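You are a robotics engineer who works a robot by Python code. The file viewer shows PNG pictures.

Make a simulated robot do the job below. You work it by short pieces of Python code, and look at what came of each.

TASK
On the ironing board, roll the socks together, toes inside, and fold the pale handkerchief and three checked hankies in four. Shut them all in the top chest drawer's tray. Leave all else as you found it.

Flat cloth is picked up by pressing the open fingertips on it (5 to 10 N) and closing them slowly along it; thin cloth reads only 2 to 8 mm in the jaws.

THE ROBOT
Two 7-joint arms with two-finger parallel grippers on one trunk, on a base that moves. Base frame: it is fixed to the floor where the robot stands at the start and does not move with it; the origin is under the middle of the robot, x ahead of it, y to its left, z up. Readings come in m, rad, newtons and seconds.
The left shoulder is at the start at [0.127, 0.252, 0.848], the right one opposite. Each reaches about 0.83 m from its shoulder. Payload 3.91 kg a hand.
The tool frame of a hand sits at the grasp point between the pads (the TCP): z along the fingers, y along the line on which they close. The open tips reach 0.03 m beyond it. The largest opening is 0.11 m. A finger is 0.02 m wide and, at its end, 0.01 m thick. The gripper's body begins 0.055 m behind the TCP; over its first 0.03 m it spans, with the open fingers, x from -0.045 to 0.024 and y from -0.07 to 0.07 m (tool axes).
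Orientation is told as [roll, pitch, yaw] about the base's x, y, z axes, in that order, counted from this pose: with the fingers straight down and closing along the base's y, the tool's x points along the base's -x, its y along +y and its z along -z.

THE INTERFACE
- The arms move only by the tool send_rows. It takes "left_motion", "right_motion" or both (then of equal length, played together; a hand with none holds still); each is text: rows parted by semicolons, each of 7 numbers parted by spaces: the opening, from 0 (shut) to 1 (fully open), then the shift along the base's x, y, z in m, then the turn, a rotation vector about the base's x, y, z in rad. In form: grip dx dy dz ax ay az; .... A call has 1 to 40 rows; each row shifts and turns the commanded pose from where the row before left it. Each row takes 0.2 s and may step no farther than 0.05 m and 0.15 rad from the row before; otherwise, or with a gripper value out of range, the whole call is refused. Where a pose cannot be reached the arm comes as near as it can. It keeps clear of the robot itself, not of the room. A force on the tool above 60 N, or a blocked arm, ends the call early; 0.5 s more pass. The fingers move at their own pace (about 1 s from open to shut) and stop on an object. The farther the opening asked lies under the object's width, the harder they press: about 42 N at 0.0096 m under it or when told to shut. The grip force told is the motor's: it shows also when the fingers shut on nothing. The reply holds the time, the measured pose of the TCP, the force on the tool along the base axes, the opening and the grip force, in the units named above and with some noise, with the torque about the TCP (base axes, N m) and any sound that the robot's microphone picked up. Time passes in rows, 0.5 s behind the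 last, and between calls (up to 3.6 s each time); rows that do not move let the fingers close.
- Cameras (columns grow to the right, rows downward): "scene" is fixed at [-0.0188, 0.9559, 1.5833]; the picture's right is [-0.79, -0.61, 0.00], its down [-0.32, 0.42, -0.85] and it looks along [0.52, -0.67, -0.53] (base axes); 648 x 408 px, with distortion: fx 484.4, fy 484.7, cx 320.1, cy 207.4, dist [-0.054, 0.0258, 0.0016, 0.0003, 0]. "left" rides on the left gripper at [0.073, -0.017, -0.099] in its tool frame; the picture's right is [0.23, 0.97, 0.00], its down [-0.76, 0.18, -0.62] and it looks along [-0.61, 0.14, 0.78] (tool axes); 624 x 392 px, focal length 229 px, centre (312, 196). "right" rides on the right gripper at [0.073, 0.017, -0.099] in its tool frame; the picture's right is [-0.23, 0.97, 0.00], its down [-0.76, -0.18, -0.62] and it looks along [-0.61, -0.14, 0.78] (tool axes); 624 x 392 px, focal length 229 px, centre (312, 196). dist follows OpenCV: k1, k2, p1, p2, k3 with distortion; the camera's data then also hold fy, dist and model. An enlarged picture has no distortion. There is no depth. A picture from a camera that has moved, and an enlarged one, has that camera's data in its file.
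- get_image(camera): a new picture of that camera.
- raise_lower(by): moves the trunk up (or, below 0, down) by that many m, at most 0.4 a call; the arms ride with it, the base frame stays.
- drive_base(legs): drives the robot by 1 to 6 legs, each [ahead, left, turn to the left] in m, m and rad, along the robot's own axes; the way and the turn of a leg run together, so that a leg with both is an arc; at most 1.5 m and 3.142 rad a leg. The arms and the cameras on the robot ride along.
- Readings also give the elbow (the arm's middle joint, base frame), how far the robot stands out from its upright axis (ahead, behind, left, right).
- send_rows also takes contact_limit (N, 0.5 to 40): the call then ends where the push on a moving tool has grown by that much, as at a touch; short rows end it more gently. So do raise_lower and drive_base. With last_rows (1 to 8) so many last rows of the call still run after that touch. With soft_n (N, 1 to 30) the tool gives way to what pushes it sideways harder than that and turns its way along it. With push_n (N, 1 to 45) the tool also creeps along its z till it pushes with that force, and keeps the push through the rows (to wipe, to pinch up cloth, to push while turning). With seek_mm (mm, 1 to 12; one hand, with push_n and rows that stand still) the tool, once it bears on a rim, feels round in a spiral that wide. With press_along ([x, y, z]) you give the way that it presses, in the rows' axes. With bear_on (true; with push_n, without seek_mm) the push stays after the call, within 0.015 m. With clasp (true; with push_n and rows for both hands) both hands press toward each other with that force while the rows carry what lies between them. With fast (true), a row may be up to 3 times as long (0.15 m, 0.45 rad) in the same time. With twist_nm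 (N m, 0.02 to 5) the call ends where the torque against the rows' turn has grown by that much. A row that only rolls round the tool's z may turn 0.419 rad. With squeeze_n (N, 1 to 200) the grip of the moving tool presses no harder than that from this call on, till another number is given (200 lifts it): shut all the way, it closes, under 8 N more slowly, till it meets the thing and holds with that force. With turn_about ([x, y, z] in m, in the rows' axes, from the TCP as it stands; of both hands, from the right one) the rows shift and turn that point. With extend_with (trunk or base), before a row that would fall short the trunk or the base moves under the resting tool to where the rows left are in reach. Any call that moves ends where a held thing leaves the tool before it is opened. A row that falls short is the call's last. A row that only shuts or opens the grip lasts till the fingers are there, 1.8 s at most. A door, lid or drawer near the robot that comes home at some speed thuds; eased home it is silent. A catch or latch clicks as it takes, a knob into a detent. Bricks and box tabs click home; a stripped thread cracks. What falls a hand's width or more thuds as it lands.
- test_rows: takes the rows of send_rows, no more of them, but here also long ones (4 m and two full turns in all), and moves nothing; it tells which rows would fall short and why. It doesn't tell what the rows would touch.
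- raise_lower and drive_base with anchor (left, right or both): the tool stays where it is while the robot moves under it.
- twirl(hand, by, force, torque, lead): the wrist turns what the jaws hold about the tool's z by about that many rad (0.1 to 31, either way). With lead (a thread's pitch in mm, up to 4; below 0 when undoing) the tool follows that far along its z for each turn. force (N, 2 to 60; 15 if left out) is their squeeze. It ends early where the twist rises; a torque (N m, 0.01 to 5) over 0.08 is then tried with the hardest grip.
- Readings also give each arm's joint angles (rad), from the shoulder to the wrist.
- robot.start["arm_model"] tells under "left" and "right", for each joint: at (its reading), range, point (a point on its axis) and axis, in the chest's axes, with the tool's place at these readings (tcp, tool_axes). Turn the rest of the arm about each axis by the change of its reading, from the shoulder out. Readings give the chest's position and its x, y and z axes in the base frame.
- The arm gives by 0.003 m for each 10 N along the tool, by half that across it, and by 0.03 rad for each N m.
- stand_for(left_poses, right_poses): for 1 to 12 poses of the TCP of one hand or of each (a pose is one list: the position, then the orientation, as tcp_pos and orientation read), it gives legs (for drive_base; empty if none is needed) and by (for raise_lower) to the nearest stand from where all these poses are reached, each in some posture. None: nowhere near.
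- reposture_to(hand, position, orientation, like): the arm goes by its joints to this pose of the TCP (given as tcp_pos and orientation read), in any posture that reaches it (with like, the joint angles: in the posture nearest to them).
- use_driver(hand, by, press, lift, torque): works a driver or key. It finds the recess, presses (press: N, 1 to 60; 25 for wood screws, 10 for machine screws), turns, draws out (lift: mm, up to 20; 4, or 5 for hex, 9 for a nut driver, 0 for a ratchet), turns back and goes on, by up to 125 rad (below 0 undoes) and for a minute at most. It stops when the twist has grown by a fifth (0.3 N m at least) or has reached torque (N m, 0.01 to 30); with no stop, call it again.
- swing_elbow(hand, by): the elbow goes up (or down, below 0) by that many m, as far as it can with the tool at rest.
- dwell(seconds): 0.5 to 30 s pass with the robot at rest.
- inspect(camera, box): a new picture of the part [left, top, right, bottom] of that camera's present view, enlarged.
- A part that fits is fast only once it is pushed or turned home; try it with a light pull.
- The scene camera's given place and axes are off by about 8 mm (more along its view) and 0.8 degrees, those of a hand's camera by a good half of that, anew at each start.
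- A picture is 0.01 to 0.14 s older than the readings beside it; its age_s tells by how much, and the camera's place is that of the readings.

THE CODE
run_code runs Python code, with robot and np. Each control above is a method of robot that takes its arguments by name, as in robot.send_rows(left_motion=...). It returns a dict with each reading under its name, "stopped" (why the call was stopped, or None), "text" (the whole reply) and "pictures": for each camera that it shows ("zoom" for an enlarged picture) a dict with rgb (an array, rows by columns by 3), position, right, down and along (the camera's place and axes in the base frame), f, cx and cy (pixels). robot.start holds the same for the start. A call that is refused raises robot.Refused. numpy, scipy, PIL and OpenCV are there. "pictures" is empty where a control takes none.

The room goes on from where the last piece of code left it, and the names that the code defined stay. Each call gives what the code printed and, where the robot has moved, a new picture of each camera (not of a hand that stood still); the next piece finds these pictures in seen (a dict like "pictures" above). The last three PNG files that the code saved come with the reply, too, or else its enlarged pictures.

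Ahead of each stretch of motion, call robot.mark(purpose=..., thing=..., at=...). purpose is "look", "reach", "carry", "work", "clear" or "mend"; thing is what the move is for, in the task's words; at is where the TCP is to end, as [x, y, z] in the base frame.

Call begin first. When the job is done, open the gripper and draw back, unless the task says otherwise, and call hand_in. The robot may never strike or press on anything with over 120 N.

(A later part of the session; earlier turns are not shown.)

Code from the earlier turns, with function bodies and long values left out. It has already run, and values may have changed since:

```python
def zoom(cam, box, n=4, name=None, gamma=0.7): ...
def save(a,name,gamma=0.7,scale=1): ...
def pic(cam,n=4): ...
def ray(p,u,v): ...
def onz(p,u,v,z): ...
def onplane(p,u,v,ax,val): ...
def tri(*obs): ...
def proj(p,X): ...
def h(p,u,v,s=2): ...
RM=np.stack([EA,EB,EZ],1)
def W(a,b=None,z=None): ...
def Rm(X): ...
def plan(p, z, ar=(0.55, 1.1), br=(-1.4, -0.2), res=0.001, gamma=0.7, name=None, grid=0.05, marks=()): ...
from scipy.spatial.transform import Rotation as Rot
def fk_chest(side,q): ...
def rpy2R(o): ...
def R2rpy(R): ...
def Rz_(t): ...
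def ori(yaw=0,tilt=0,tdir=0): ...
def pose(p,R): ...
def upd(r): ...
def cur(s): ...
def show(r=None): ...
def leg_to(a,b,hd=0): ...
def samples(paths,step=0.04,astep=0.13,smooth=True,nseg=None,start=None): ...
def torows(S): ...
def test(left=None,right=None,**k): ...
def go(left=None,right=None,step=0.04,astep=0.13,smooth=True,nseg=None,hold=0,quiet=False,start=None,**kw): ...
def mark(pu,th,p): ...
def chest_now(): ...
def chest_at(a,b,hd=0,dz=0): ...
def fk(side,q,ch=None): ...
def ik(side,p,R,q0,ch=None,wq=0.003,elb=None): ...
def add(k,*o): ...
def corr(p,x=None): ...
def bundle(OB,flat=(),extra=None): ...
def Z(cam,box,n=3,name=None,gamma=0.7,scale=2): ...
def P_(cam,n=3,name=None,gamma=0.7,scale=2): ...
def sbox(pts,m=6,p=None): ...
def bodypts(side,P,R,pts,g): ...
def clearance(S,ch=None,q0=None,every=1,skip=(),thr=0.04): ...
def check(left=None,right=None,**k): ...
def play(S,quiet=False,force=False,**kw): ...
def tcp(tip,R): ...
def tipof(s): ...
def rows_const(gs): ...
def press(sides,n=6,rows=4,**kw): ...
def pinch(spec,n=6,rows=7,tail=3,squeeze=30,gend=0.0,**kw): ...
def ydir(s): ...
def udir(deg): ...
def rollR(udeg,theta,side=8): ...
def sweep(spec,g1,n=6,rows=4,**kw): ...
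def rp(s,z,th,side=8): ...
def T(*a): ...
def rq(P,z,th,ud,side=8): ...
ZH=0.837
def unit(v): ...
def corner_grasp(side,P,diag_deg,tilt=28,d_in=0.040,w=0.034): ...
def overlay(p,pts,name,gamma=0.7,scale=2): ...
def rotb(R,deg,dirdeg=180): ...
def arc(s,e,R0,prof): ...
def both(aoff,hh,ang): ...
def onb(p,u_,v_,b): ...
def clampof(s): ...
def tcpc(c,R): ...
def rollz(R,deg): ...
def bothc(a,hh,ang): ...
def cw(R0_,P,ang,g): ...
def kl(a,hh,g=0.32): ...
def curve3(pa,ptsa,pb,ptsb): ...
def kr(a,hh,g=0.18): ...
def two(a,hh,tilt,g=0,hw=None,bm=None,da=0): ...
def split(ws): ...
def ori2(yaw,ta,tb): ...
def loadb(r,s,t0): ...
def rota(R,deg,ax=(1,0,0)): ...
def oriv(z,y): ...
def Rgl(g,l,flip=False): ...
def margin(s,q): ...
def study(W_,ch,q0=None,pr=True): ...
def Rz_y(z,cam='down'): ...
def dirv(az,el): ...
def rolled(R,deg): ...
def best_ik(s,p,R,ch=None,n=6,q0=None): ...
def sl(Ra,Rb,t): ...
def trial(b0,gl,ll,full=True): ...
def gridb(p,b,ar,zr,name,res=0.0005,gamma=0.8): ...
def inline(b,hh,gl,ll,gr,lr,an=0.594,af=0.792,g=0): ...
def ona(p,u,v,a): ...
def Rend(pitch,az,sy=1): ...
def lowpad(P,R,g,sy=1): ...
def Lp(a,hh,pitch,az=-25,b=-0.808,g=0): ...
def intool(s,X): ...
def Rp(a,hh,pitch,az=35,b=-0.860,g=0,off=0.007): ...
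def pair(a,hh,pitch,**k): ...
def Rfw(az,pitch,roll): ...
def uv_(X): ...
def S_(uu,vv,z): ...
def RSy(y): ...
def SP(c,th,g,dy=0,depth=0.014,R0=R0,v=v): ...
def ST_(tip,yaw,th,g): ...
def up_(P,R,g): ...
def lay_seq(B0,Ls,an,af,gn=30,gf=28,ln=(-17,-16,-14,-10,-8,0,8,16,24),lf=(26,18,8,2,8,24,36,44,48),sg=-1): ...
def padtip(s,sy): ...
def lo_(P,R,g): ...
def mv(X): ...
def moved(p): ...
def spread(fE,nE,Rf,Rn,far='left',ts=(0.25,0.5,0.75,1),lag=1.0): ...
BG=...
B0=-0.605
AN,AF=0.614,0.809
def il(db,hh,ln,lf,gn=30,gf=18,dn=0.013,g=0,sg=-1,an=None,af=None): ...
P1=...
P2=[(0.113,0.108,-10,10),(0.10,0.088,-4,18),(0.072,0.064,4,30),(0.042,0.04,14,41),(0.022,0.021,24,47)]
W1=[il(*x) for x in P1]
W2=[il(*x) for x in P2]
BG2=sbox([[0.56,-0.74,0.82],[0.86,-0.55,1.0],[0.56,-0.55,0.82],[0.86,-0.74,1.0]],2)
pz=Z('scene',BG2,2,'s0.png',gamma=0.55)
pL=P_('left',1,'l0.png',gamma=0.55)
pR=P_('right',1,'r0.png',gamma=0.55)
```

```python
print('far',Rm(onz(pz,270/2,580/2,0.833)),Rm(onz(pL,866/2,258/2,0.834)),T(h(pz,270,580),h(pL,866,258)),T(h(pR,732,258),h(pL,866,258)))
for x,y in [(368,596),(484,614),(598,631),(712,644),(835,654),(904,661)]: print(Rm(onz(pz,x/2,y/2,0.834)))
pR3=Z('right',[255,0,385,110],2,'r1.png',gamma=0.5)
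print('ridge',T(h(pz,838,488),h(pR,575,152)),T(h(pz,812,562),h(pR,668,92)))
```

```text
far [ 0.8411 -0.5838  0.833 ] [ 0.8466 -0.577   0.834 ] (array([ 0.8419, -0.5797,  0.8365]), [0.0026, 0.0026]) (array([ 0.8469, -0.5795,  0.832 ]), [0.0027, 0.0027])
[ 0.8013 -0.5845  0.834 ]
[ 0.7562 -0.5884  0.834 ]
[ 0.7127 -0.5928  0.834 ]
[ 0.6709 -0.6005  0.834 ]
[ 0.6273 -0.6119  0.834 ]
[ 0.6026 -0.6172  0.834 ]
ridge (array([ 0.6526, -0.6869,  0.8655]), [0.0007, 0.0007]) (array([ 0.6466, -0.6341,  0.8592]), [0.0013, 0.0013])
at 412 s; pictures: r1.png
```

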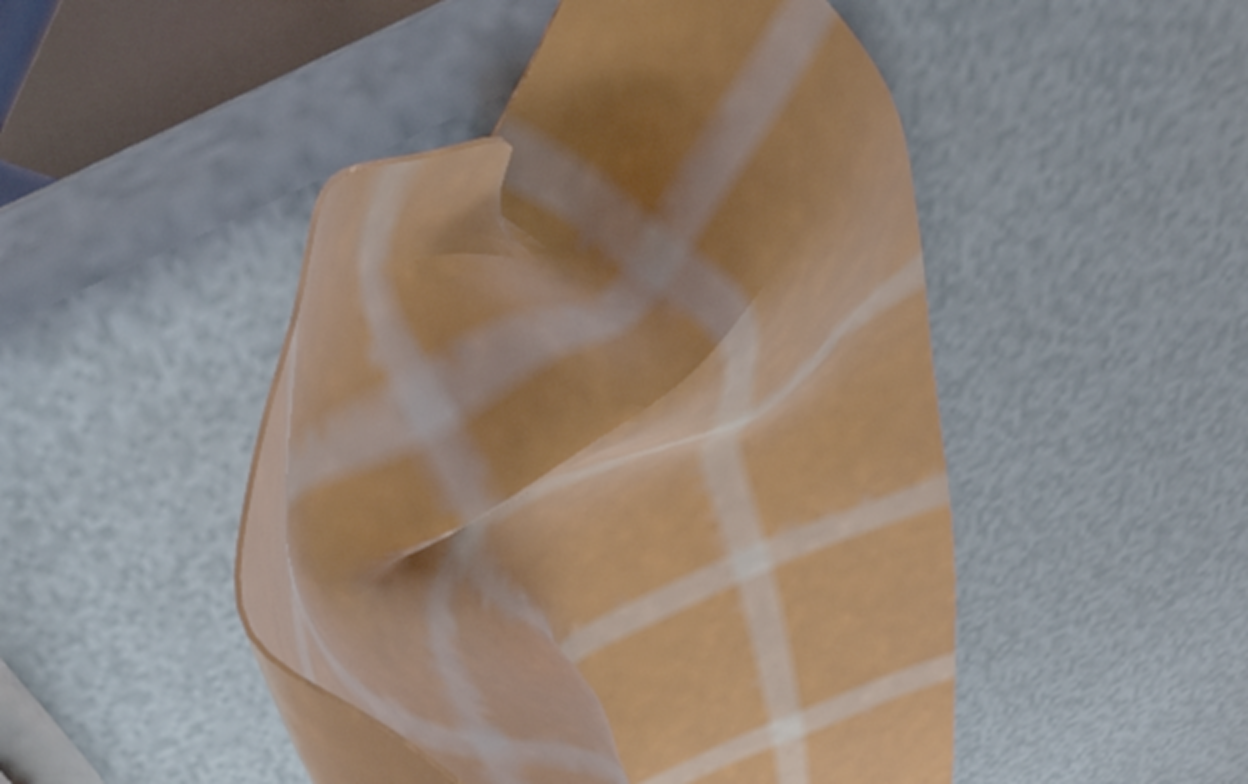

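```python
AN,AF=0.610,0.822
W3=[il(0.118,0.148,-14,8,gf=21,dn=0.016),il(0.137,0.146,-13,8,gf=22,dn=0.018)]
if check(left=[w[0] for w in W3],right=[w[1] for w in W3]):
    r=go(left=[w[0] for w in W3],right=[w[1] for w in W3],step=0.012)
    pz=Z('scene',BG2,2,'s0.png',gamma=0.55);pR3=Z('right',[230,0,410,150],2,'r1.png',gamma=0.5)
```

```text
TEST 2 rows: every row is in reach
left ik err 0.0000 q [ 1.79  0.06 -1.71  1.05  1.32 -1.16  1.23] elb [ 0.58 -0.45  1.22]
right ik err 0.0000 q [ 2.23  0.4  -2.17  2.21  0.97 -0.89  2.  ] elb [ 0.46 -1.05  1.35]
hands (0.062, 'cam', 'body', 0)
near: {}
t 413.8 stopped None
l [ 0.8104 -0.7378  1.0102] z [ 0.37 -0.13 -0.92] y [ 0.    0.99 -0.14] F [0.4 1.4 0.4] w 0.0019 g 41.9 q [ 1.79  0.07 -1.7   1.05  1.31 -1.17  1.22] elb [ 0.58 -0.45  1.22]
r [ 0.5949 -0.7487  1.0257] z [ 0.5   0.2  -0.85] y [-0.    0.97  0.23] F [-0.4 -0.5  0.7] w 0.0016 g 42.0 q [ 2.23  0.41 -2.17  2.21  0.98 -0.88  2.  ] elb [ 0.46 -1.05  1.35]
base [ 0.191  -0.6457] -7.8 chest [ 0.1965 -0.6473  1.2382] bow 13.8 out [0.65, 0.28, 0.32, 0.43] travel [-0.486, 0.028]
NOTE: ["left joints allow a turn about the tool's z of: [4.189, -1.745]", "right joints allow a turn about the tool's z of: [2.269, -5.585]"]
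at 414 s; pictures: scene, right, left, s0.png, r1.png
```

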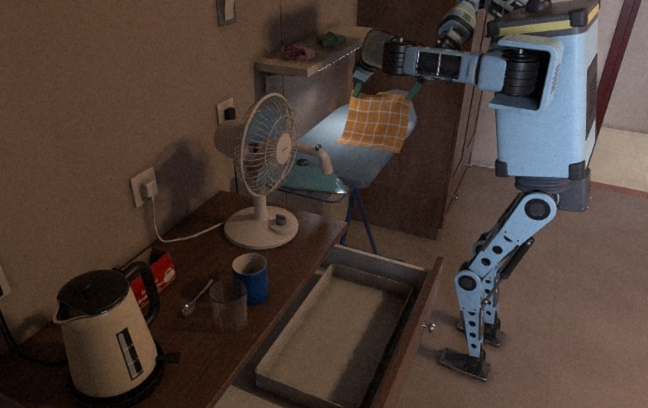

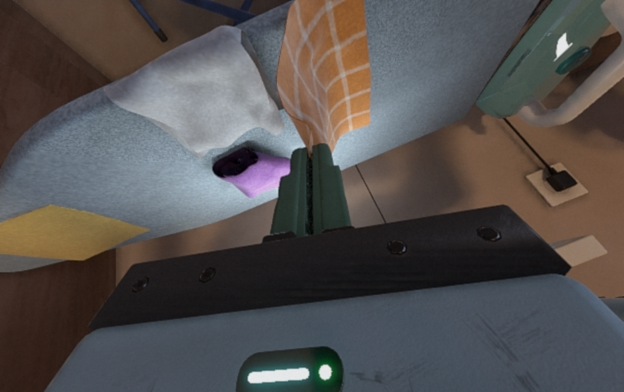

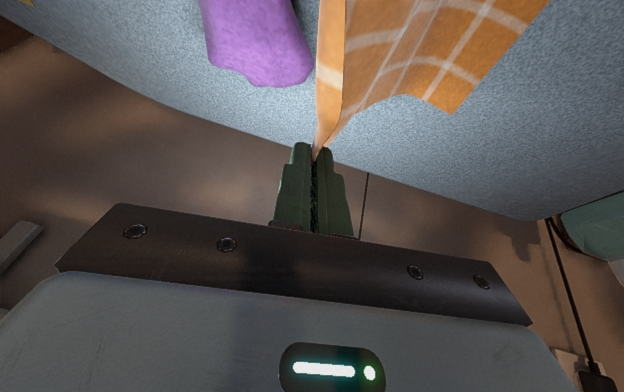

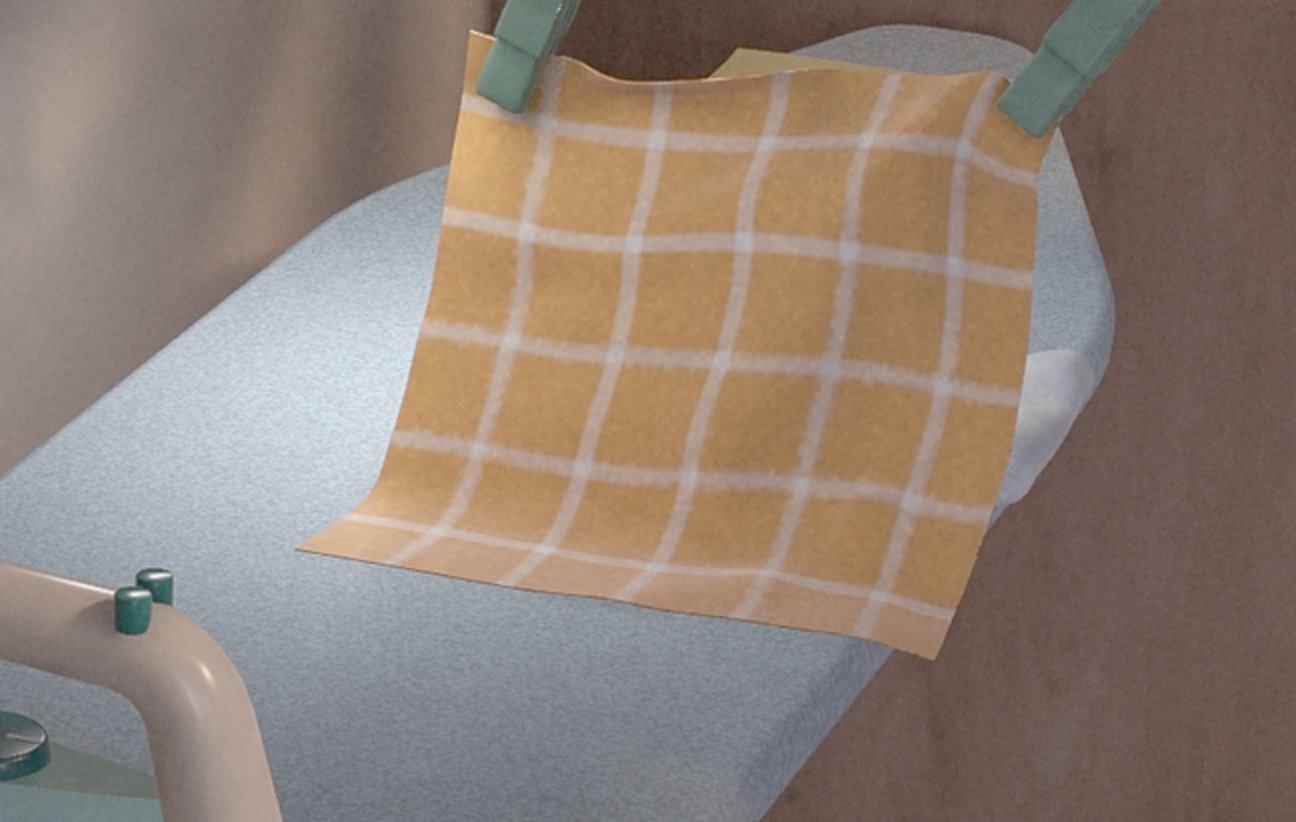

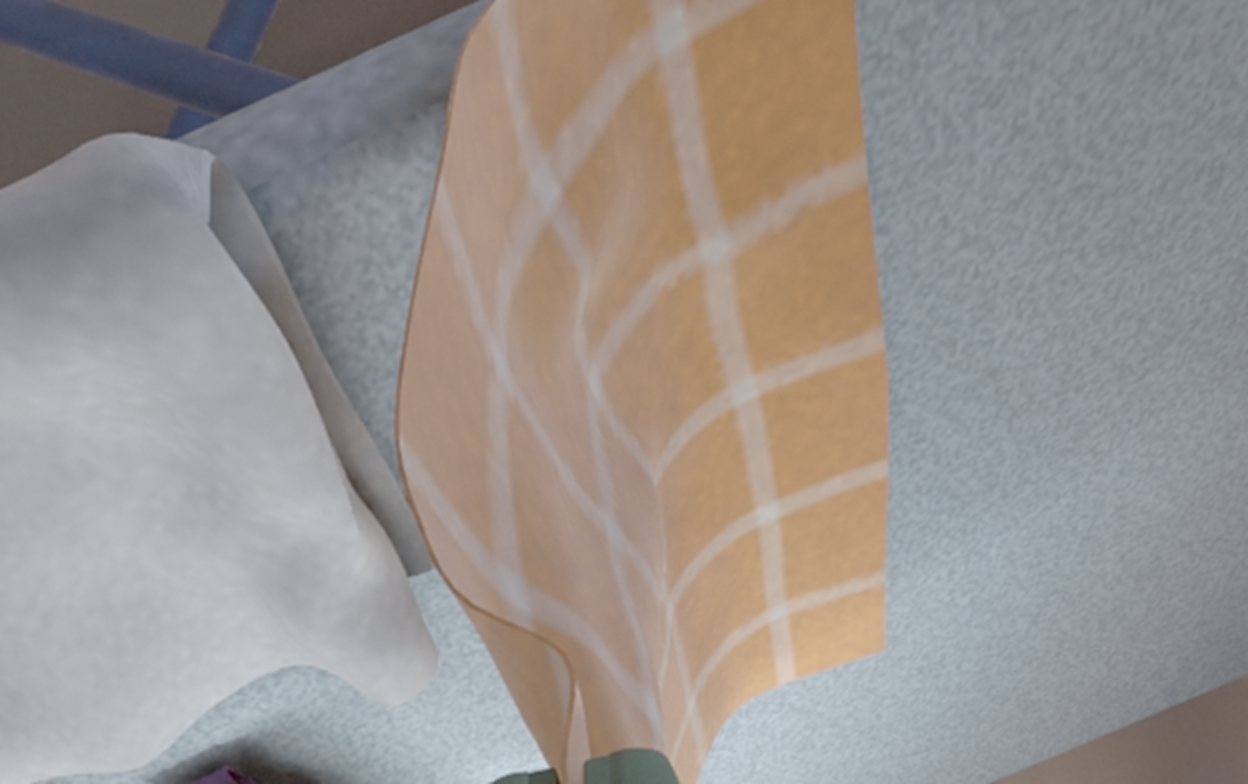

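```python
pL=P_('left',1,None)
print('far',Rm(onz(pz,297/2,548/2,0.833)),Rm(onz(pR3,884/2,650/2,0.834)),T(h(pz,297,548),h(pR3,884,650)))
for x,y in [(393,562),(508,584),(622,600),(740,617),(862,637),(934,659)]: print(Rm(onz(pz,x/2,y/2,0.834)),Rm(onz(pz,x/2,y/2,0.828)))
print('top far',onb(pz,471/2,31/2,-0.738),tipof('left'))
```

```text
far [ 0.8436 -0.6154  0.833 ] [ 0.8424 -0.6131  0.834 ] (array([ 0.8427, -0.6132,  0.8339]), [0.0004, 0.0004])
[ 0.8046 -0.6173  0.834 ] [ 0.8095 -0.6298  0.828 ]
[ 0.7578 -0.6175  0.834 ] [ 0.7624 -0.63    0.828 ]
[ 0.7141 -0.6226  0.834 ] [ 0.7182 -0.6352  0.828 ]
[ 0.6692 -0.6275  0.834 ] [ 0.673  -0.6401  0.828 ]
[ 0.6228 -0.6304  0.834 ] [ 0.6263 -0.643   0.828 ]
[ 0.5932 -0.6236  0.834 ] [ 0.5964 -0.6362  0.828 ]
top far [ 0.828  -0.738   1.0022] [ 0.8215 -0.7418  0.9826]
at 414 s; pictures: none, as the robot has not moved
```

```python
def il2(db,hh,ln,lf,ddb=0.0,dn=0.013,**k):
    return il(db,hh,ln,lf,dn=dn,**k)[0],il(db+ddb,hh,ln,lf,dn=dn,**k)[1]
AN,AF=0.612,0.827
W4=[il2(0.125,0.12,-10,10,0.008,0.014,gf=22),il2(0.108,0.091,-4,18,0.008,0.012,gf=22),il2(0.081,0.066,5,30,0.007,0.008,gf=22),il2(0.053,0.042,16,40,0.005,0.003,gf=22),il2(0.032,0.022,27,46,0.004,-0.002,gf=22)]
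if check(left=[w[0] for w in W4],right=[w[1] for w in W4]):
    mark('work','checked hanky (orange)',W4[-1][0][0])
    r=go(left=[w[0] for w in W4],right=[w[1] for w in W4],step=0.018,astep=0.11)
    pz=Z('scene',BG2,2,'s0.png',gamma=0.55);pL=P_('left',2,'l0.png',gamma=0.55);pR=P_('right',2,'r0.png',gamma=0.55)
```

```text
TEST 9 rows: every row is in reach
left ik err 0.0000 q [ 1.33  0.55 -1.48  1.25  1.58 -0.45  0.77] elb [ 0.53 -0.29  1.1 ]
right ik err 0.0000 q [ 1.85 -0.4  -2.28  1.48  1.22 -1.4   1.77] elb [ 0.5  -0.79  1.23]
hands (0.07, 'fore', 'body', 0)
near: {('left', 'board'): (0.025, 'body', 9), ('left', 'ironhandle'): (0.038, 'fore', 9)}
t 417.2 stopped None
l [ 0.8169 -0.6172  0.8795] z [ 0.38 -0.66 -0.64] y [ 0.    0.7  -0.72] F [0.2 1.1 0.8] w 0.0019 g 41.5 q [ 1.35  0.56 -1.52  1.25  1.59 -0.43  0.78] elb [ 0.54 -0.29  1.1 ]
r [ 0.5971 -0.6283  0.8812] z [ 0.51 -0.39 -0.77] y [ 0.    0.89 -0.46] F [-0.6 -0.4  0.8] w 0.0016 g 41.8 q [ 1.71 -0.3  -2.13  1.48  1.04 -1.57  1.7 ] elb [ 0.5  -0.82  1.18]
base [ 0.1911 -0.6456] -7.8 chest [ 0.1968 -0.647   1.2378] bow 13.9 out [0.64, 0.28, 0.47, 0.32] travel [-0.486, 0.028]
NOTE: ["left joints allow a turn about the tool's z of: [3.665, -2.967]", "right joints allow a turn about the tool's z of: [2.094, -0.175]"]
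at 418 s; pictures: scene, right, left, s0.png, l0.png, r0.png
```

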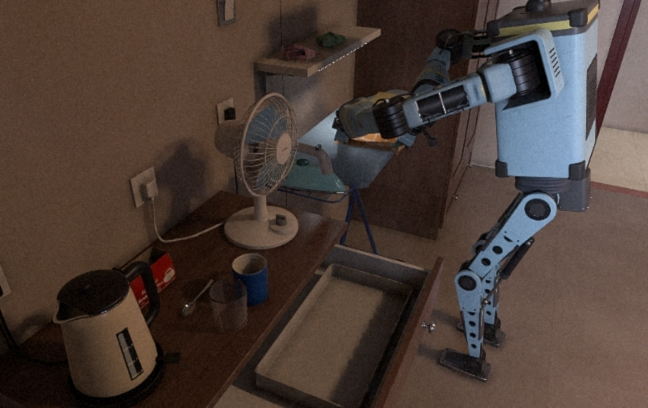

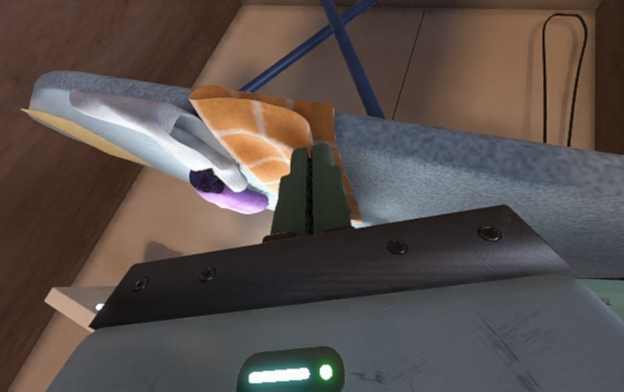

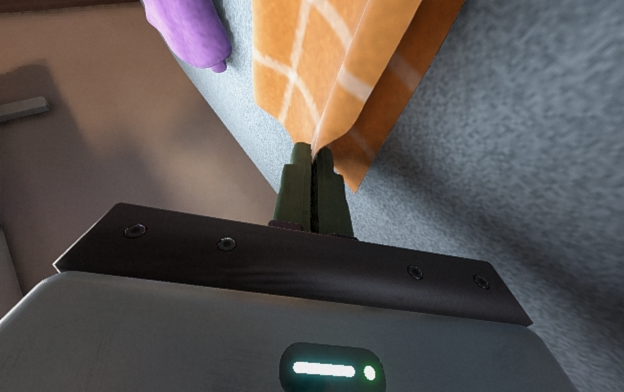

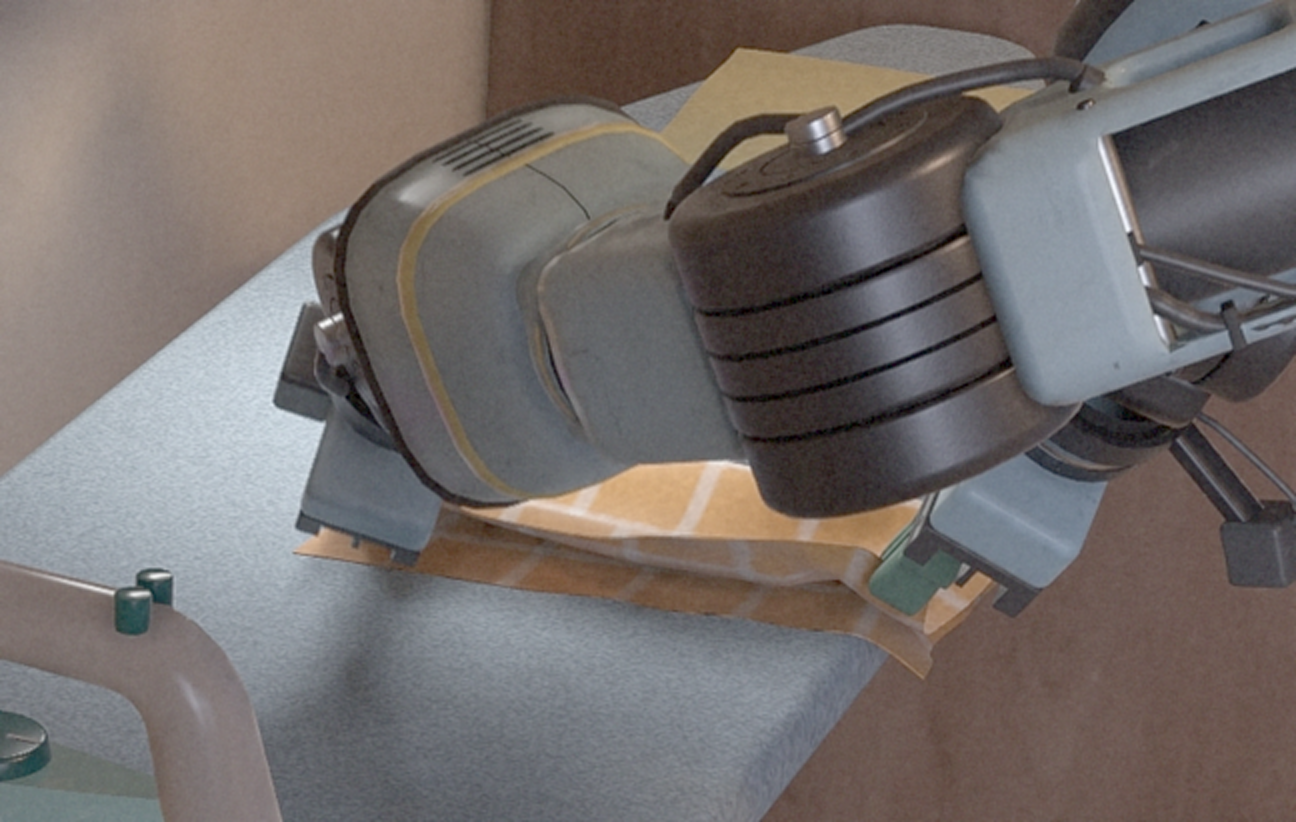

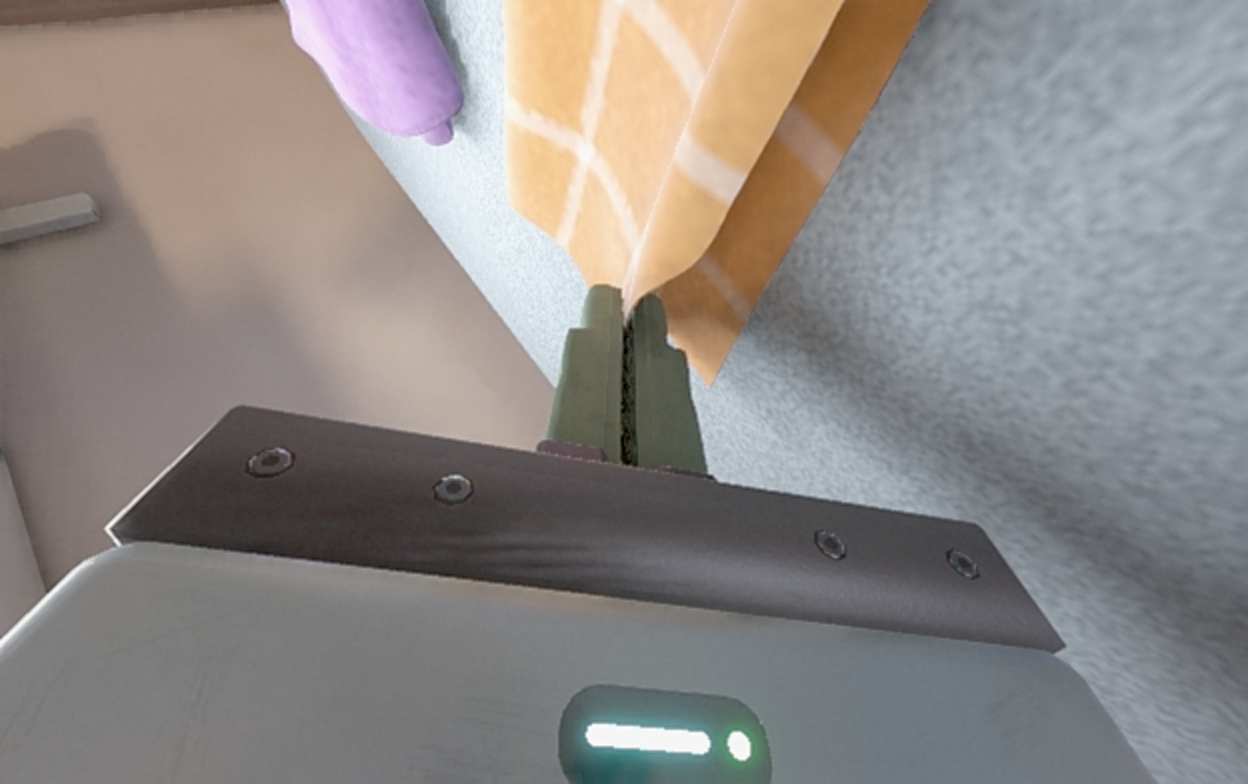

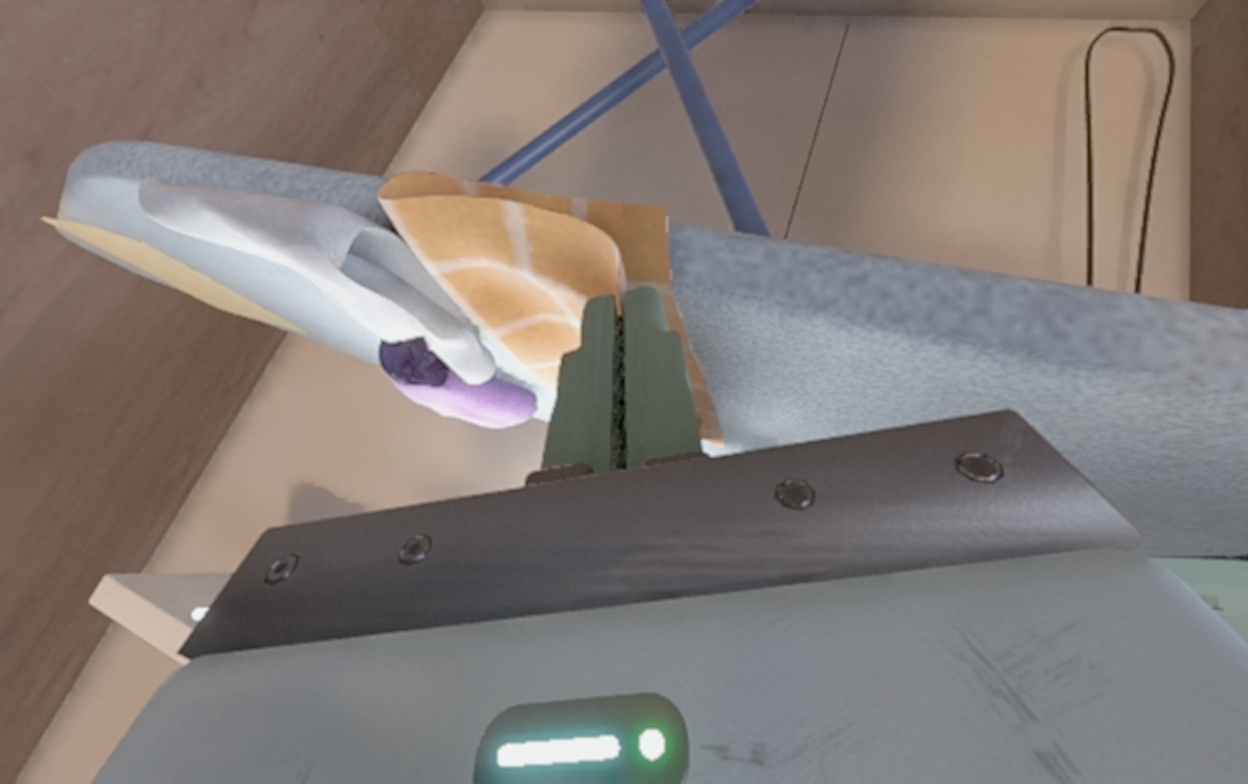

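```python
print(Rm(pL['position']),tipof('left'),tipof('right'))
for nm,(x,y) in dict(ridge=(678,155),edge=(738,195),hemstripe=(835,170),hemcorner=(712,385)).items():
    print(nm,[ona(pL,x/2,y/2,a).round(4) for a in (0.765,0.775,0.80,0.842)])
pz2=Z('scene',sbox([[0.58,-0.68,0.82],[0.85,-0.6,0.87],[0.58,-0.6,0.82],[0.85,-0.68,0.87]],1),4,'s1.png',gamma=0.5)
pR3=Z('right',[180,70,380,240],3,'r1.png',gamma=0.5)
```

```text
[ 0.7111 -0.5819  0.9363] [ 0.8283 -0.6371  0.8602] [ 0.6122 -0.6401  0.8582]
ridge [array([ 0.765 , -0.6343,  0.865 ]), array([ 0.775 , -0.644 ,  0.8518]), array([ 0.8   , -0.6684,  0.8187]), array([ 0.842 , -0.7092,  0.7632])]
edge [array([ 0.765 , -0.6201,  0.8613]), array([ 0.775 , -0.6272,  0.8474]), array([ 0.8   , -0.645 ,  0.8127]), array([ 0.842 , -0.6747,  0.7543])]
hemstripe [array([ 0.765 , -0.6162,  0.8325]), array([ 0.775 , -0.6225,  0.8132]), array([ 0.8   , -0.6384,  0.7651]), array([ 0.842 , -0.6651,  0.6842])]
hemcorner [array([ 0.765 , -0.592 ,  0.8964]), array([ 0.775 , -0.5939,  0.889 ]), array([ 0.8   , -0.5986,  0.8705]), array([ 0.842 , -0.6065,  0.8394])]
at 418 s; pictures: s1.png, r1.png
```

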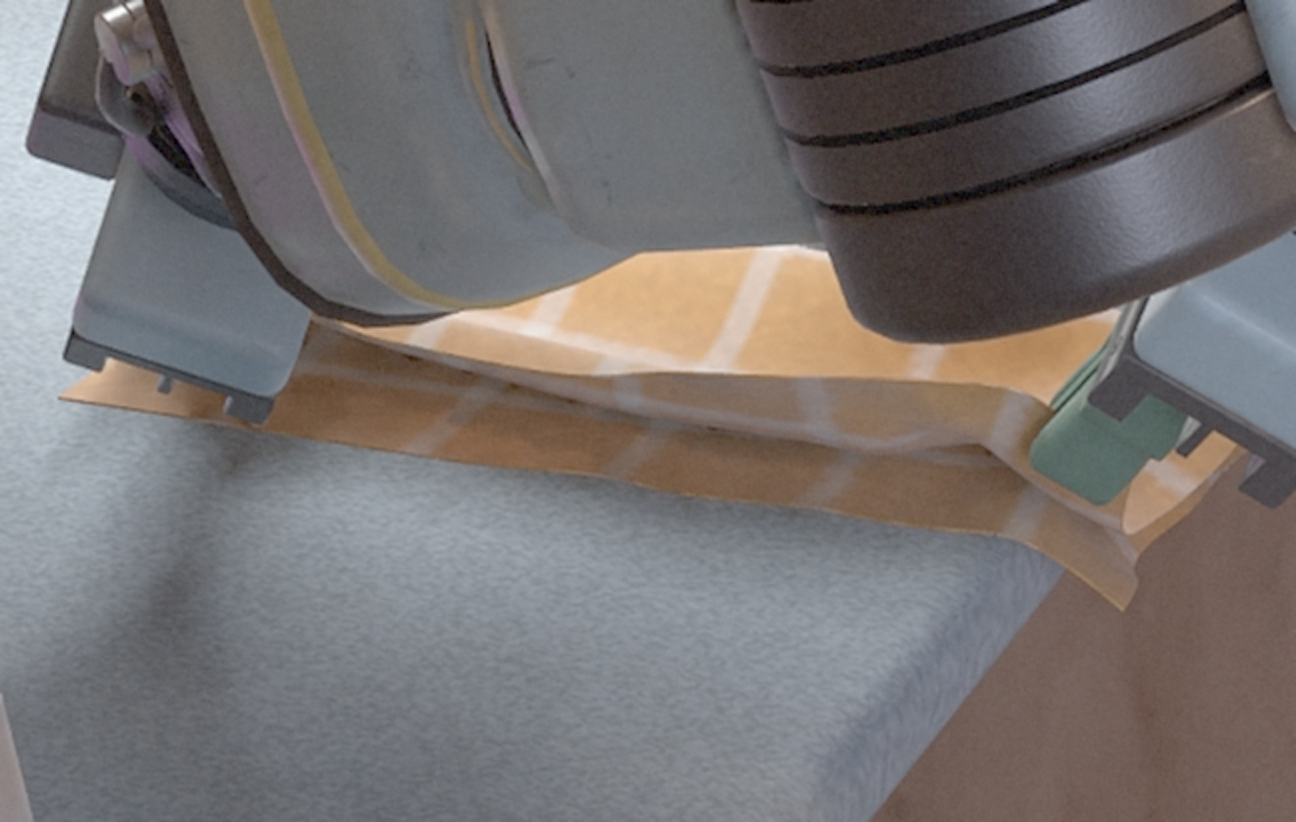

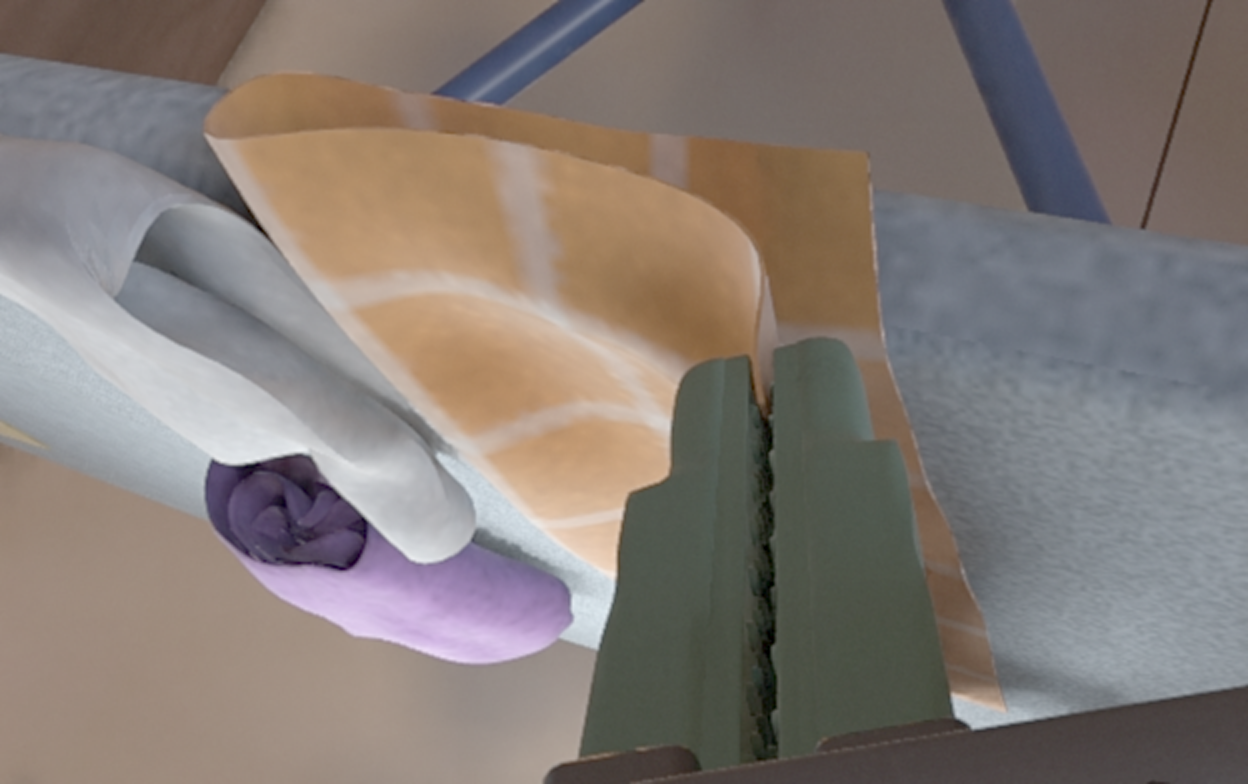

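```python
def azr(R):
    Rr=RM.T@R;z=Rr[:,2];az=np.degrees(np.arctan2(z[1],z[0]));pt=-np.degrees(np.arcsin(z[2]))
    R0=Rfw(az,pt,0);return round(az),round(pt),round(-np.degrees(Rot.from_matrix(R0.T@R).as_rotvec()[2]))%360
def TP(tip,az,pt,ro,g): R=Rfw(az,pt,ro);return (tcp(tip,R),R,g)
(pl_,Rl_),(pr_,Rr_)=cur('left'),cur('right');zl,zr=(RM.T@Rl_)[:,2],(RM.T@Rr_)[:,2]
print(azr(Rl_),azr(Rr_),azr(Rend(-12,-25)),azr(Rend(-12,22,-1)))
REL_L=[(pl_+[0,0.002,0.001],Rl_,0.16),(pl_-0.022*zl+[0,0.008,-0.002],Rl_,0.2),(pl_-0.05*zl+[0,0.012,0.0],Rl_,0.22)]
REL_R=[(pr_+[0,0.004,0.0],Rr_,0.16),(pr_-0.012*zr+[0,0.014,0.0],Rr_,0.2),(pr_-0.04*zr+[0,0.02,0.0],Rr_,0.22)]
RLg,RRg=Rend(-12,-25),Rend(-12,22,-1)
GO_L=[TP([0.745,-0.575,0.925],-48,33,225,0.3),TP([0.66,-0.575,0.925],-38,22,175,0.35),TP([0.585,-0.60,0.885],-30,6,125,0.4),lowpad([0.575,-0.633,0.80],RLg,0.45,1)]
GO_R=[TP([0.575,-0.635,0.895],-22,38,235,0.3),TP([0.56,-0.685,0.88],-3,22,250,0.35),TP([0.56,-0.725,0.85],14,2,265,0.4),lowpad([0.575,-0.737,0.80],RRg,0.45,-1)]
check(left=REL_L+GO_L,right=REL_R+GO_R,astep=0.145)
```

```text
(-60, 40, 250) (-38, 50, 225) (-25, -11, 85) (22, -11, 275)
TEST 26 rows: every row is in reach
left ik err 0.0001 q [ 0.55  0.51 -1.57  1.61 -1.62 -1.25  0.47] elb [ 0.36 -0.28  0.94]
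right ik err 0.0000 q [ 1.24  0.21 -2.57  1.57 -1.05 -1.76  0.78] elb [ 0.43 -0.99  1.03]
hands (0.062, 'cam', 'body', 8)
near: {('left', 'ironhandle'): (0.035, 'fore', 2), ('left', 'board'): (0.026, 'body', 0)}
at 418 s; pictures: scene
```

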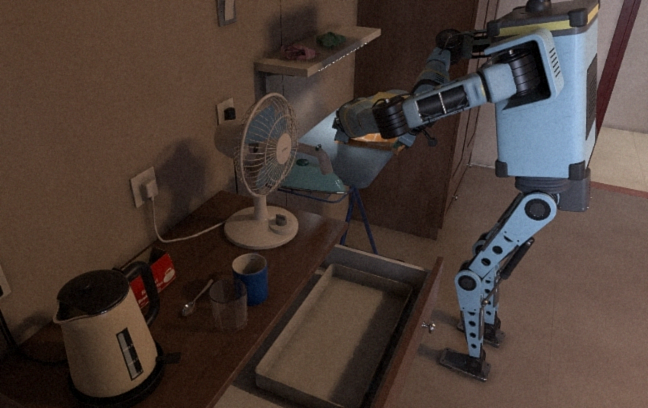

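```python
mark('clear','checked hanky (orange)',GO_L[0][0])
r=go(left=REL_L+GO_L[:2],right=REL_R+GO_R[:2],nseg=[2,2,1,0,0],astep=0.145,quiet=True)
pz=Z('scene',BG2,2,'s0.png',gamma=0.55);pL=P_('left',2,'l0.png',gamma=0.55);pR=P_('right',2,'r0.png',gamma=0.55)
```

```text
at 421 s; pictures: scene, right, left, s0.png, l0.png, r0.png
```

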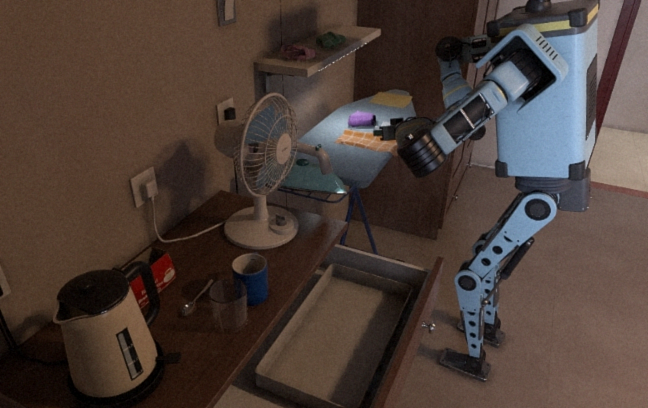

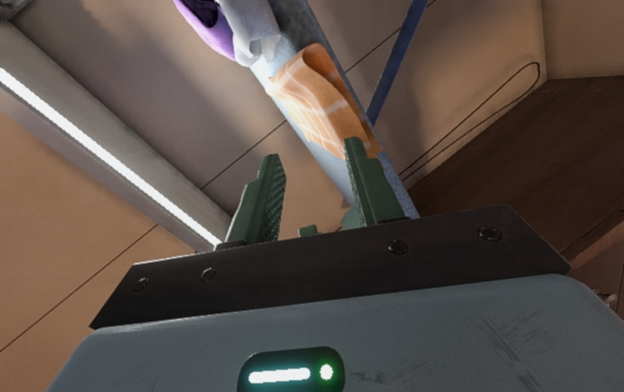

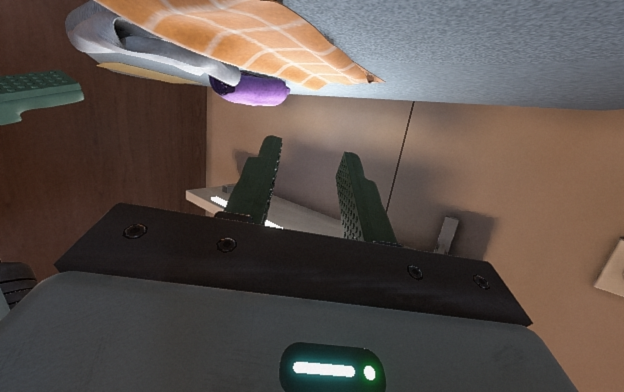

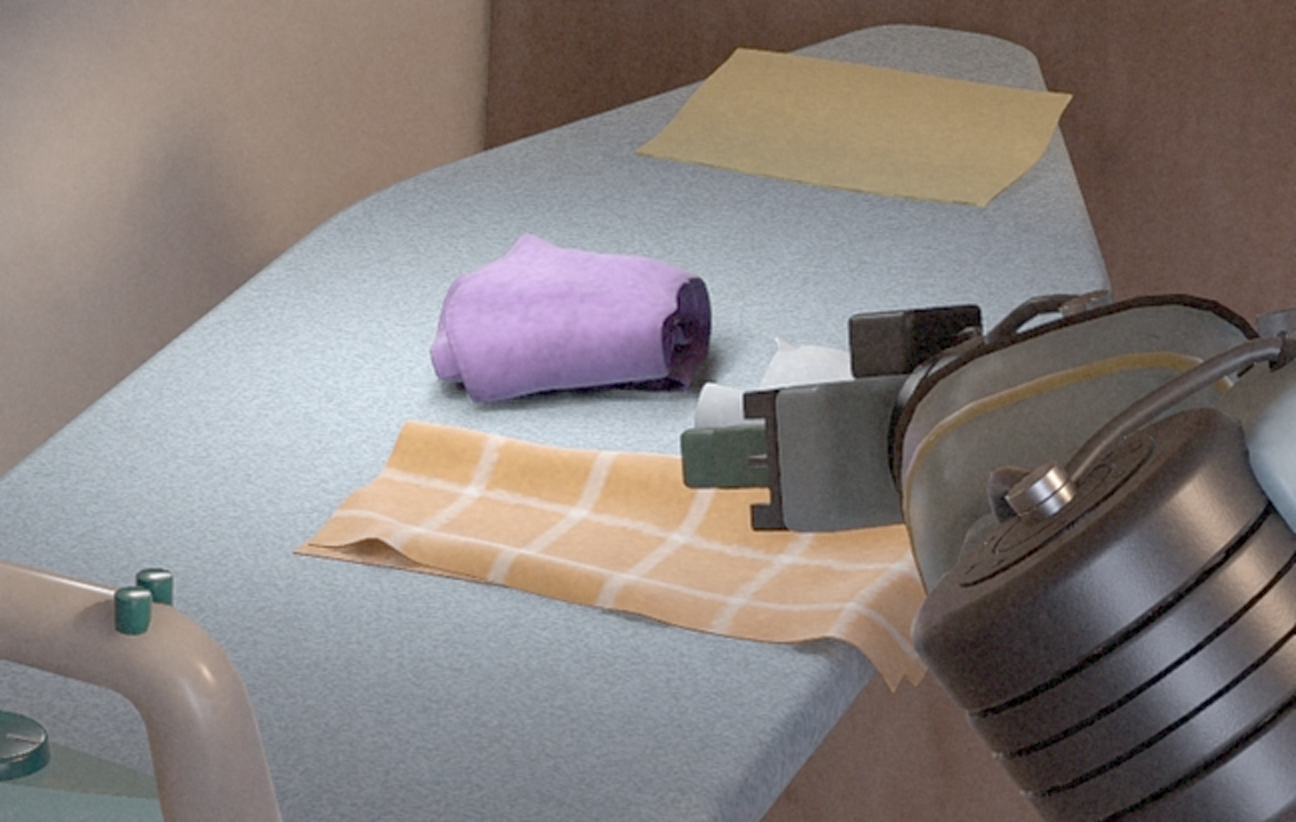

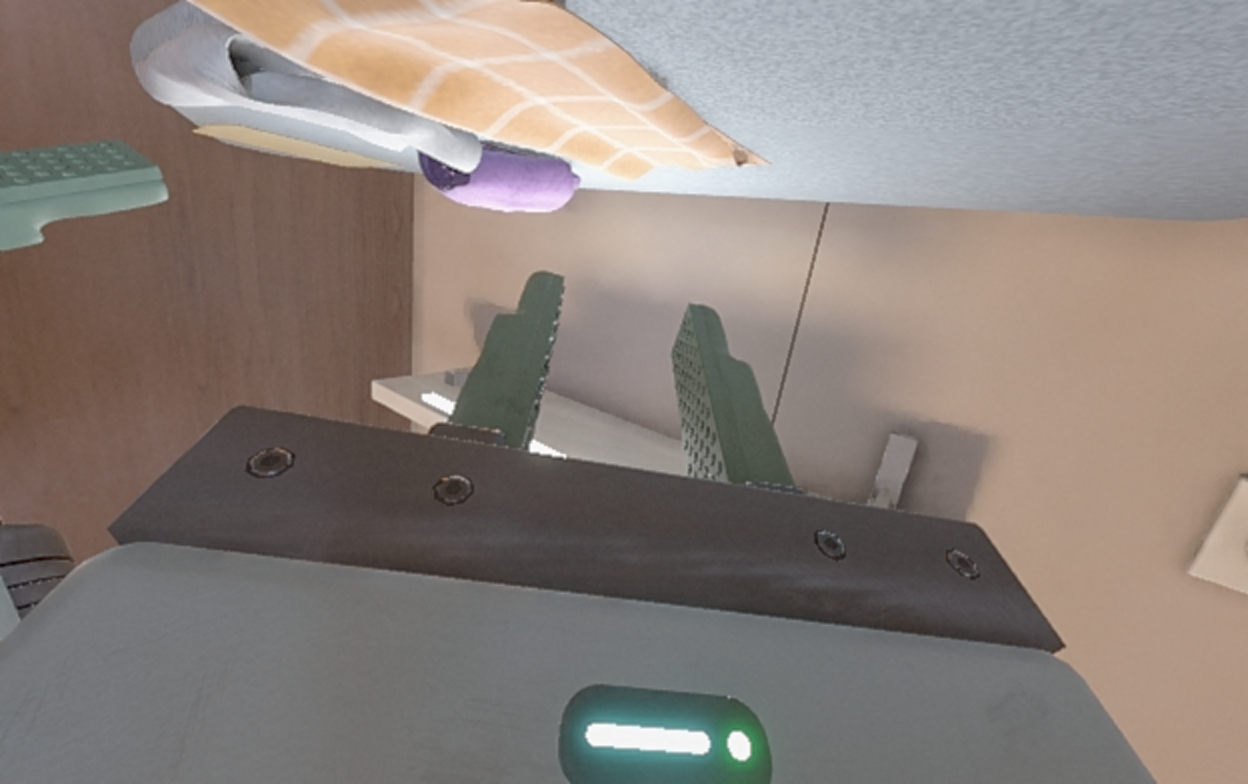

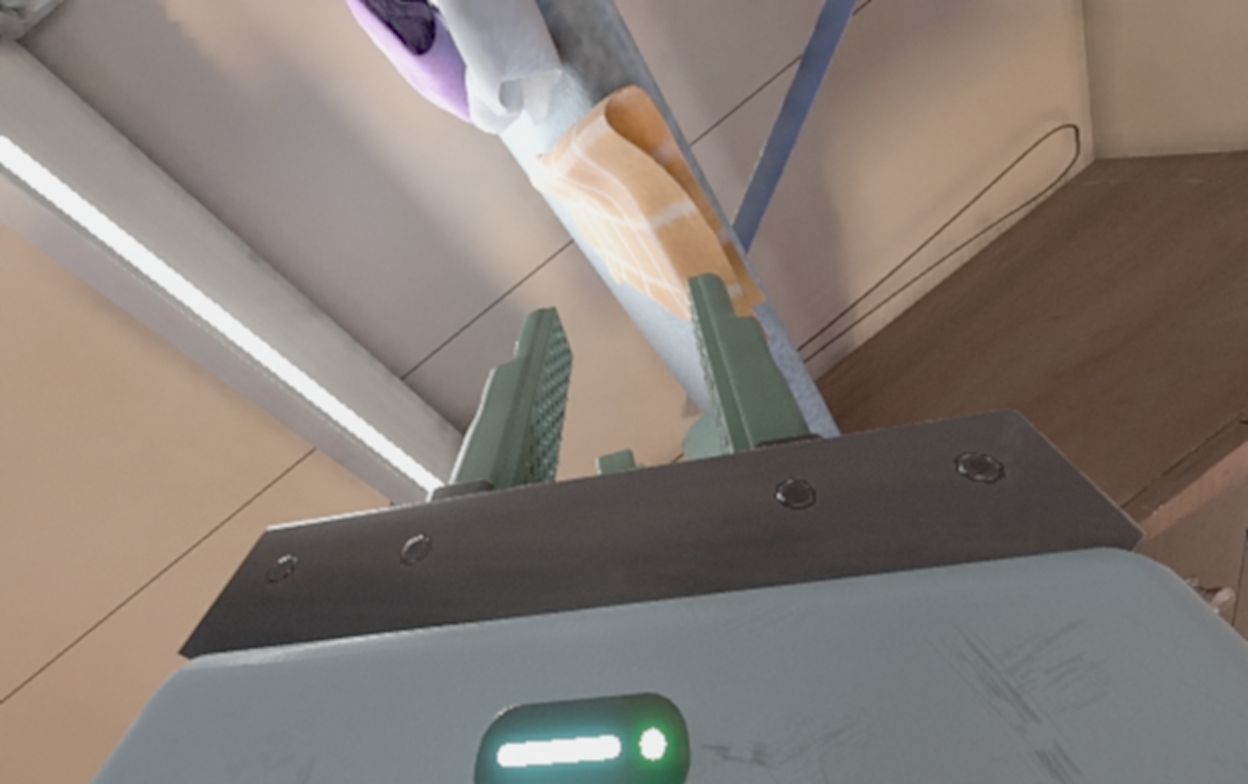

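```python
GL2=[GO_L[2],lowpad([0.575,-0.633,0.792],RLg,0.5,1)];GR2=[GO_R[2],lowpad([0.575,-0.735,0.792],RRg,0.5,-1)]
if check(left=GL2,right=GR2,astep=0.145):
    mark('reach','checked hanky (orange)',GL2[-1][0])
    r=go(left=GL2,right=GR2,astep=0.145)
    pL=Z('left',[190,20,400,220],2,'l0.png',gamma=0.5);pR=Z('right',[220,20,430,220],2,'r0.png',gamma=0.5)
    BN=sbox([[0.55,-0.76,0.78],[0.68,-0.6,0.87],[0.55,-0.6,0.78],[0.68,-0.76,0.87]],1)
    pz=Z('scene',BN,3,'s0.png',gamma=0.5)
```

```text
TEST 13 rows: every row is in reach
left ik err 0.0000 q [ 0.64  0.5  -1.7   1.59 -1.55 -1.34  0.48] elb [ 0.38 -0.28  0.95]
right ik err 0.0000 q [ 1.23  0.2  -2.57  1.55 -1.04 -1.76  0.78] elb [ 0.43 -0.98  1.03]
hands (0.072, 'body', 'body', 4)
near: {}
t 424.4 stopped None
l [ 0.5431 -0.6206  0.8132] z [ 0.89 -0.42  0.19] y [-0.21 -0.    0.98] F [0.2 1.2 1. ] w 0.0557 g 0.0 q [ 0.63  0.5  -1.69  1.58 -1.55 -1.34  0.48] elb [ 0.38 -0.28  0.95]
r [ 0.5415 -0.7459  0.8131] z [0.91 0.38 0.19] y [ 0.21  0.   -0.98] F [-0.1 -0.3  0.8] w 0.0557 g 0.0 q [ 1.22  0.21 -2.55  1.55 -1.06 -1.75  0.78] elb [ 0.43 -0.99  1.03]
base [ 0.1911 -0.6456] -7.8 chest [ 0.1966 -0.647   1.2381] bow 13.9 out [0.4, 0.28, 0.45, 0.38] travel [-0.486, 0.028]
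NOTE: ["left joints allow a turn about the tool's z of: [3.491, -2.443]", "right joints allow a turn about the tool's z of: [2.269, -3.665]"]
at 424 s; pictures: scene, right, left, l0.png, r0.png, s0.png
```

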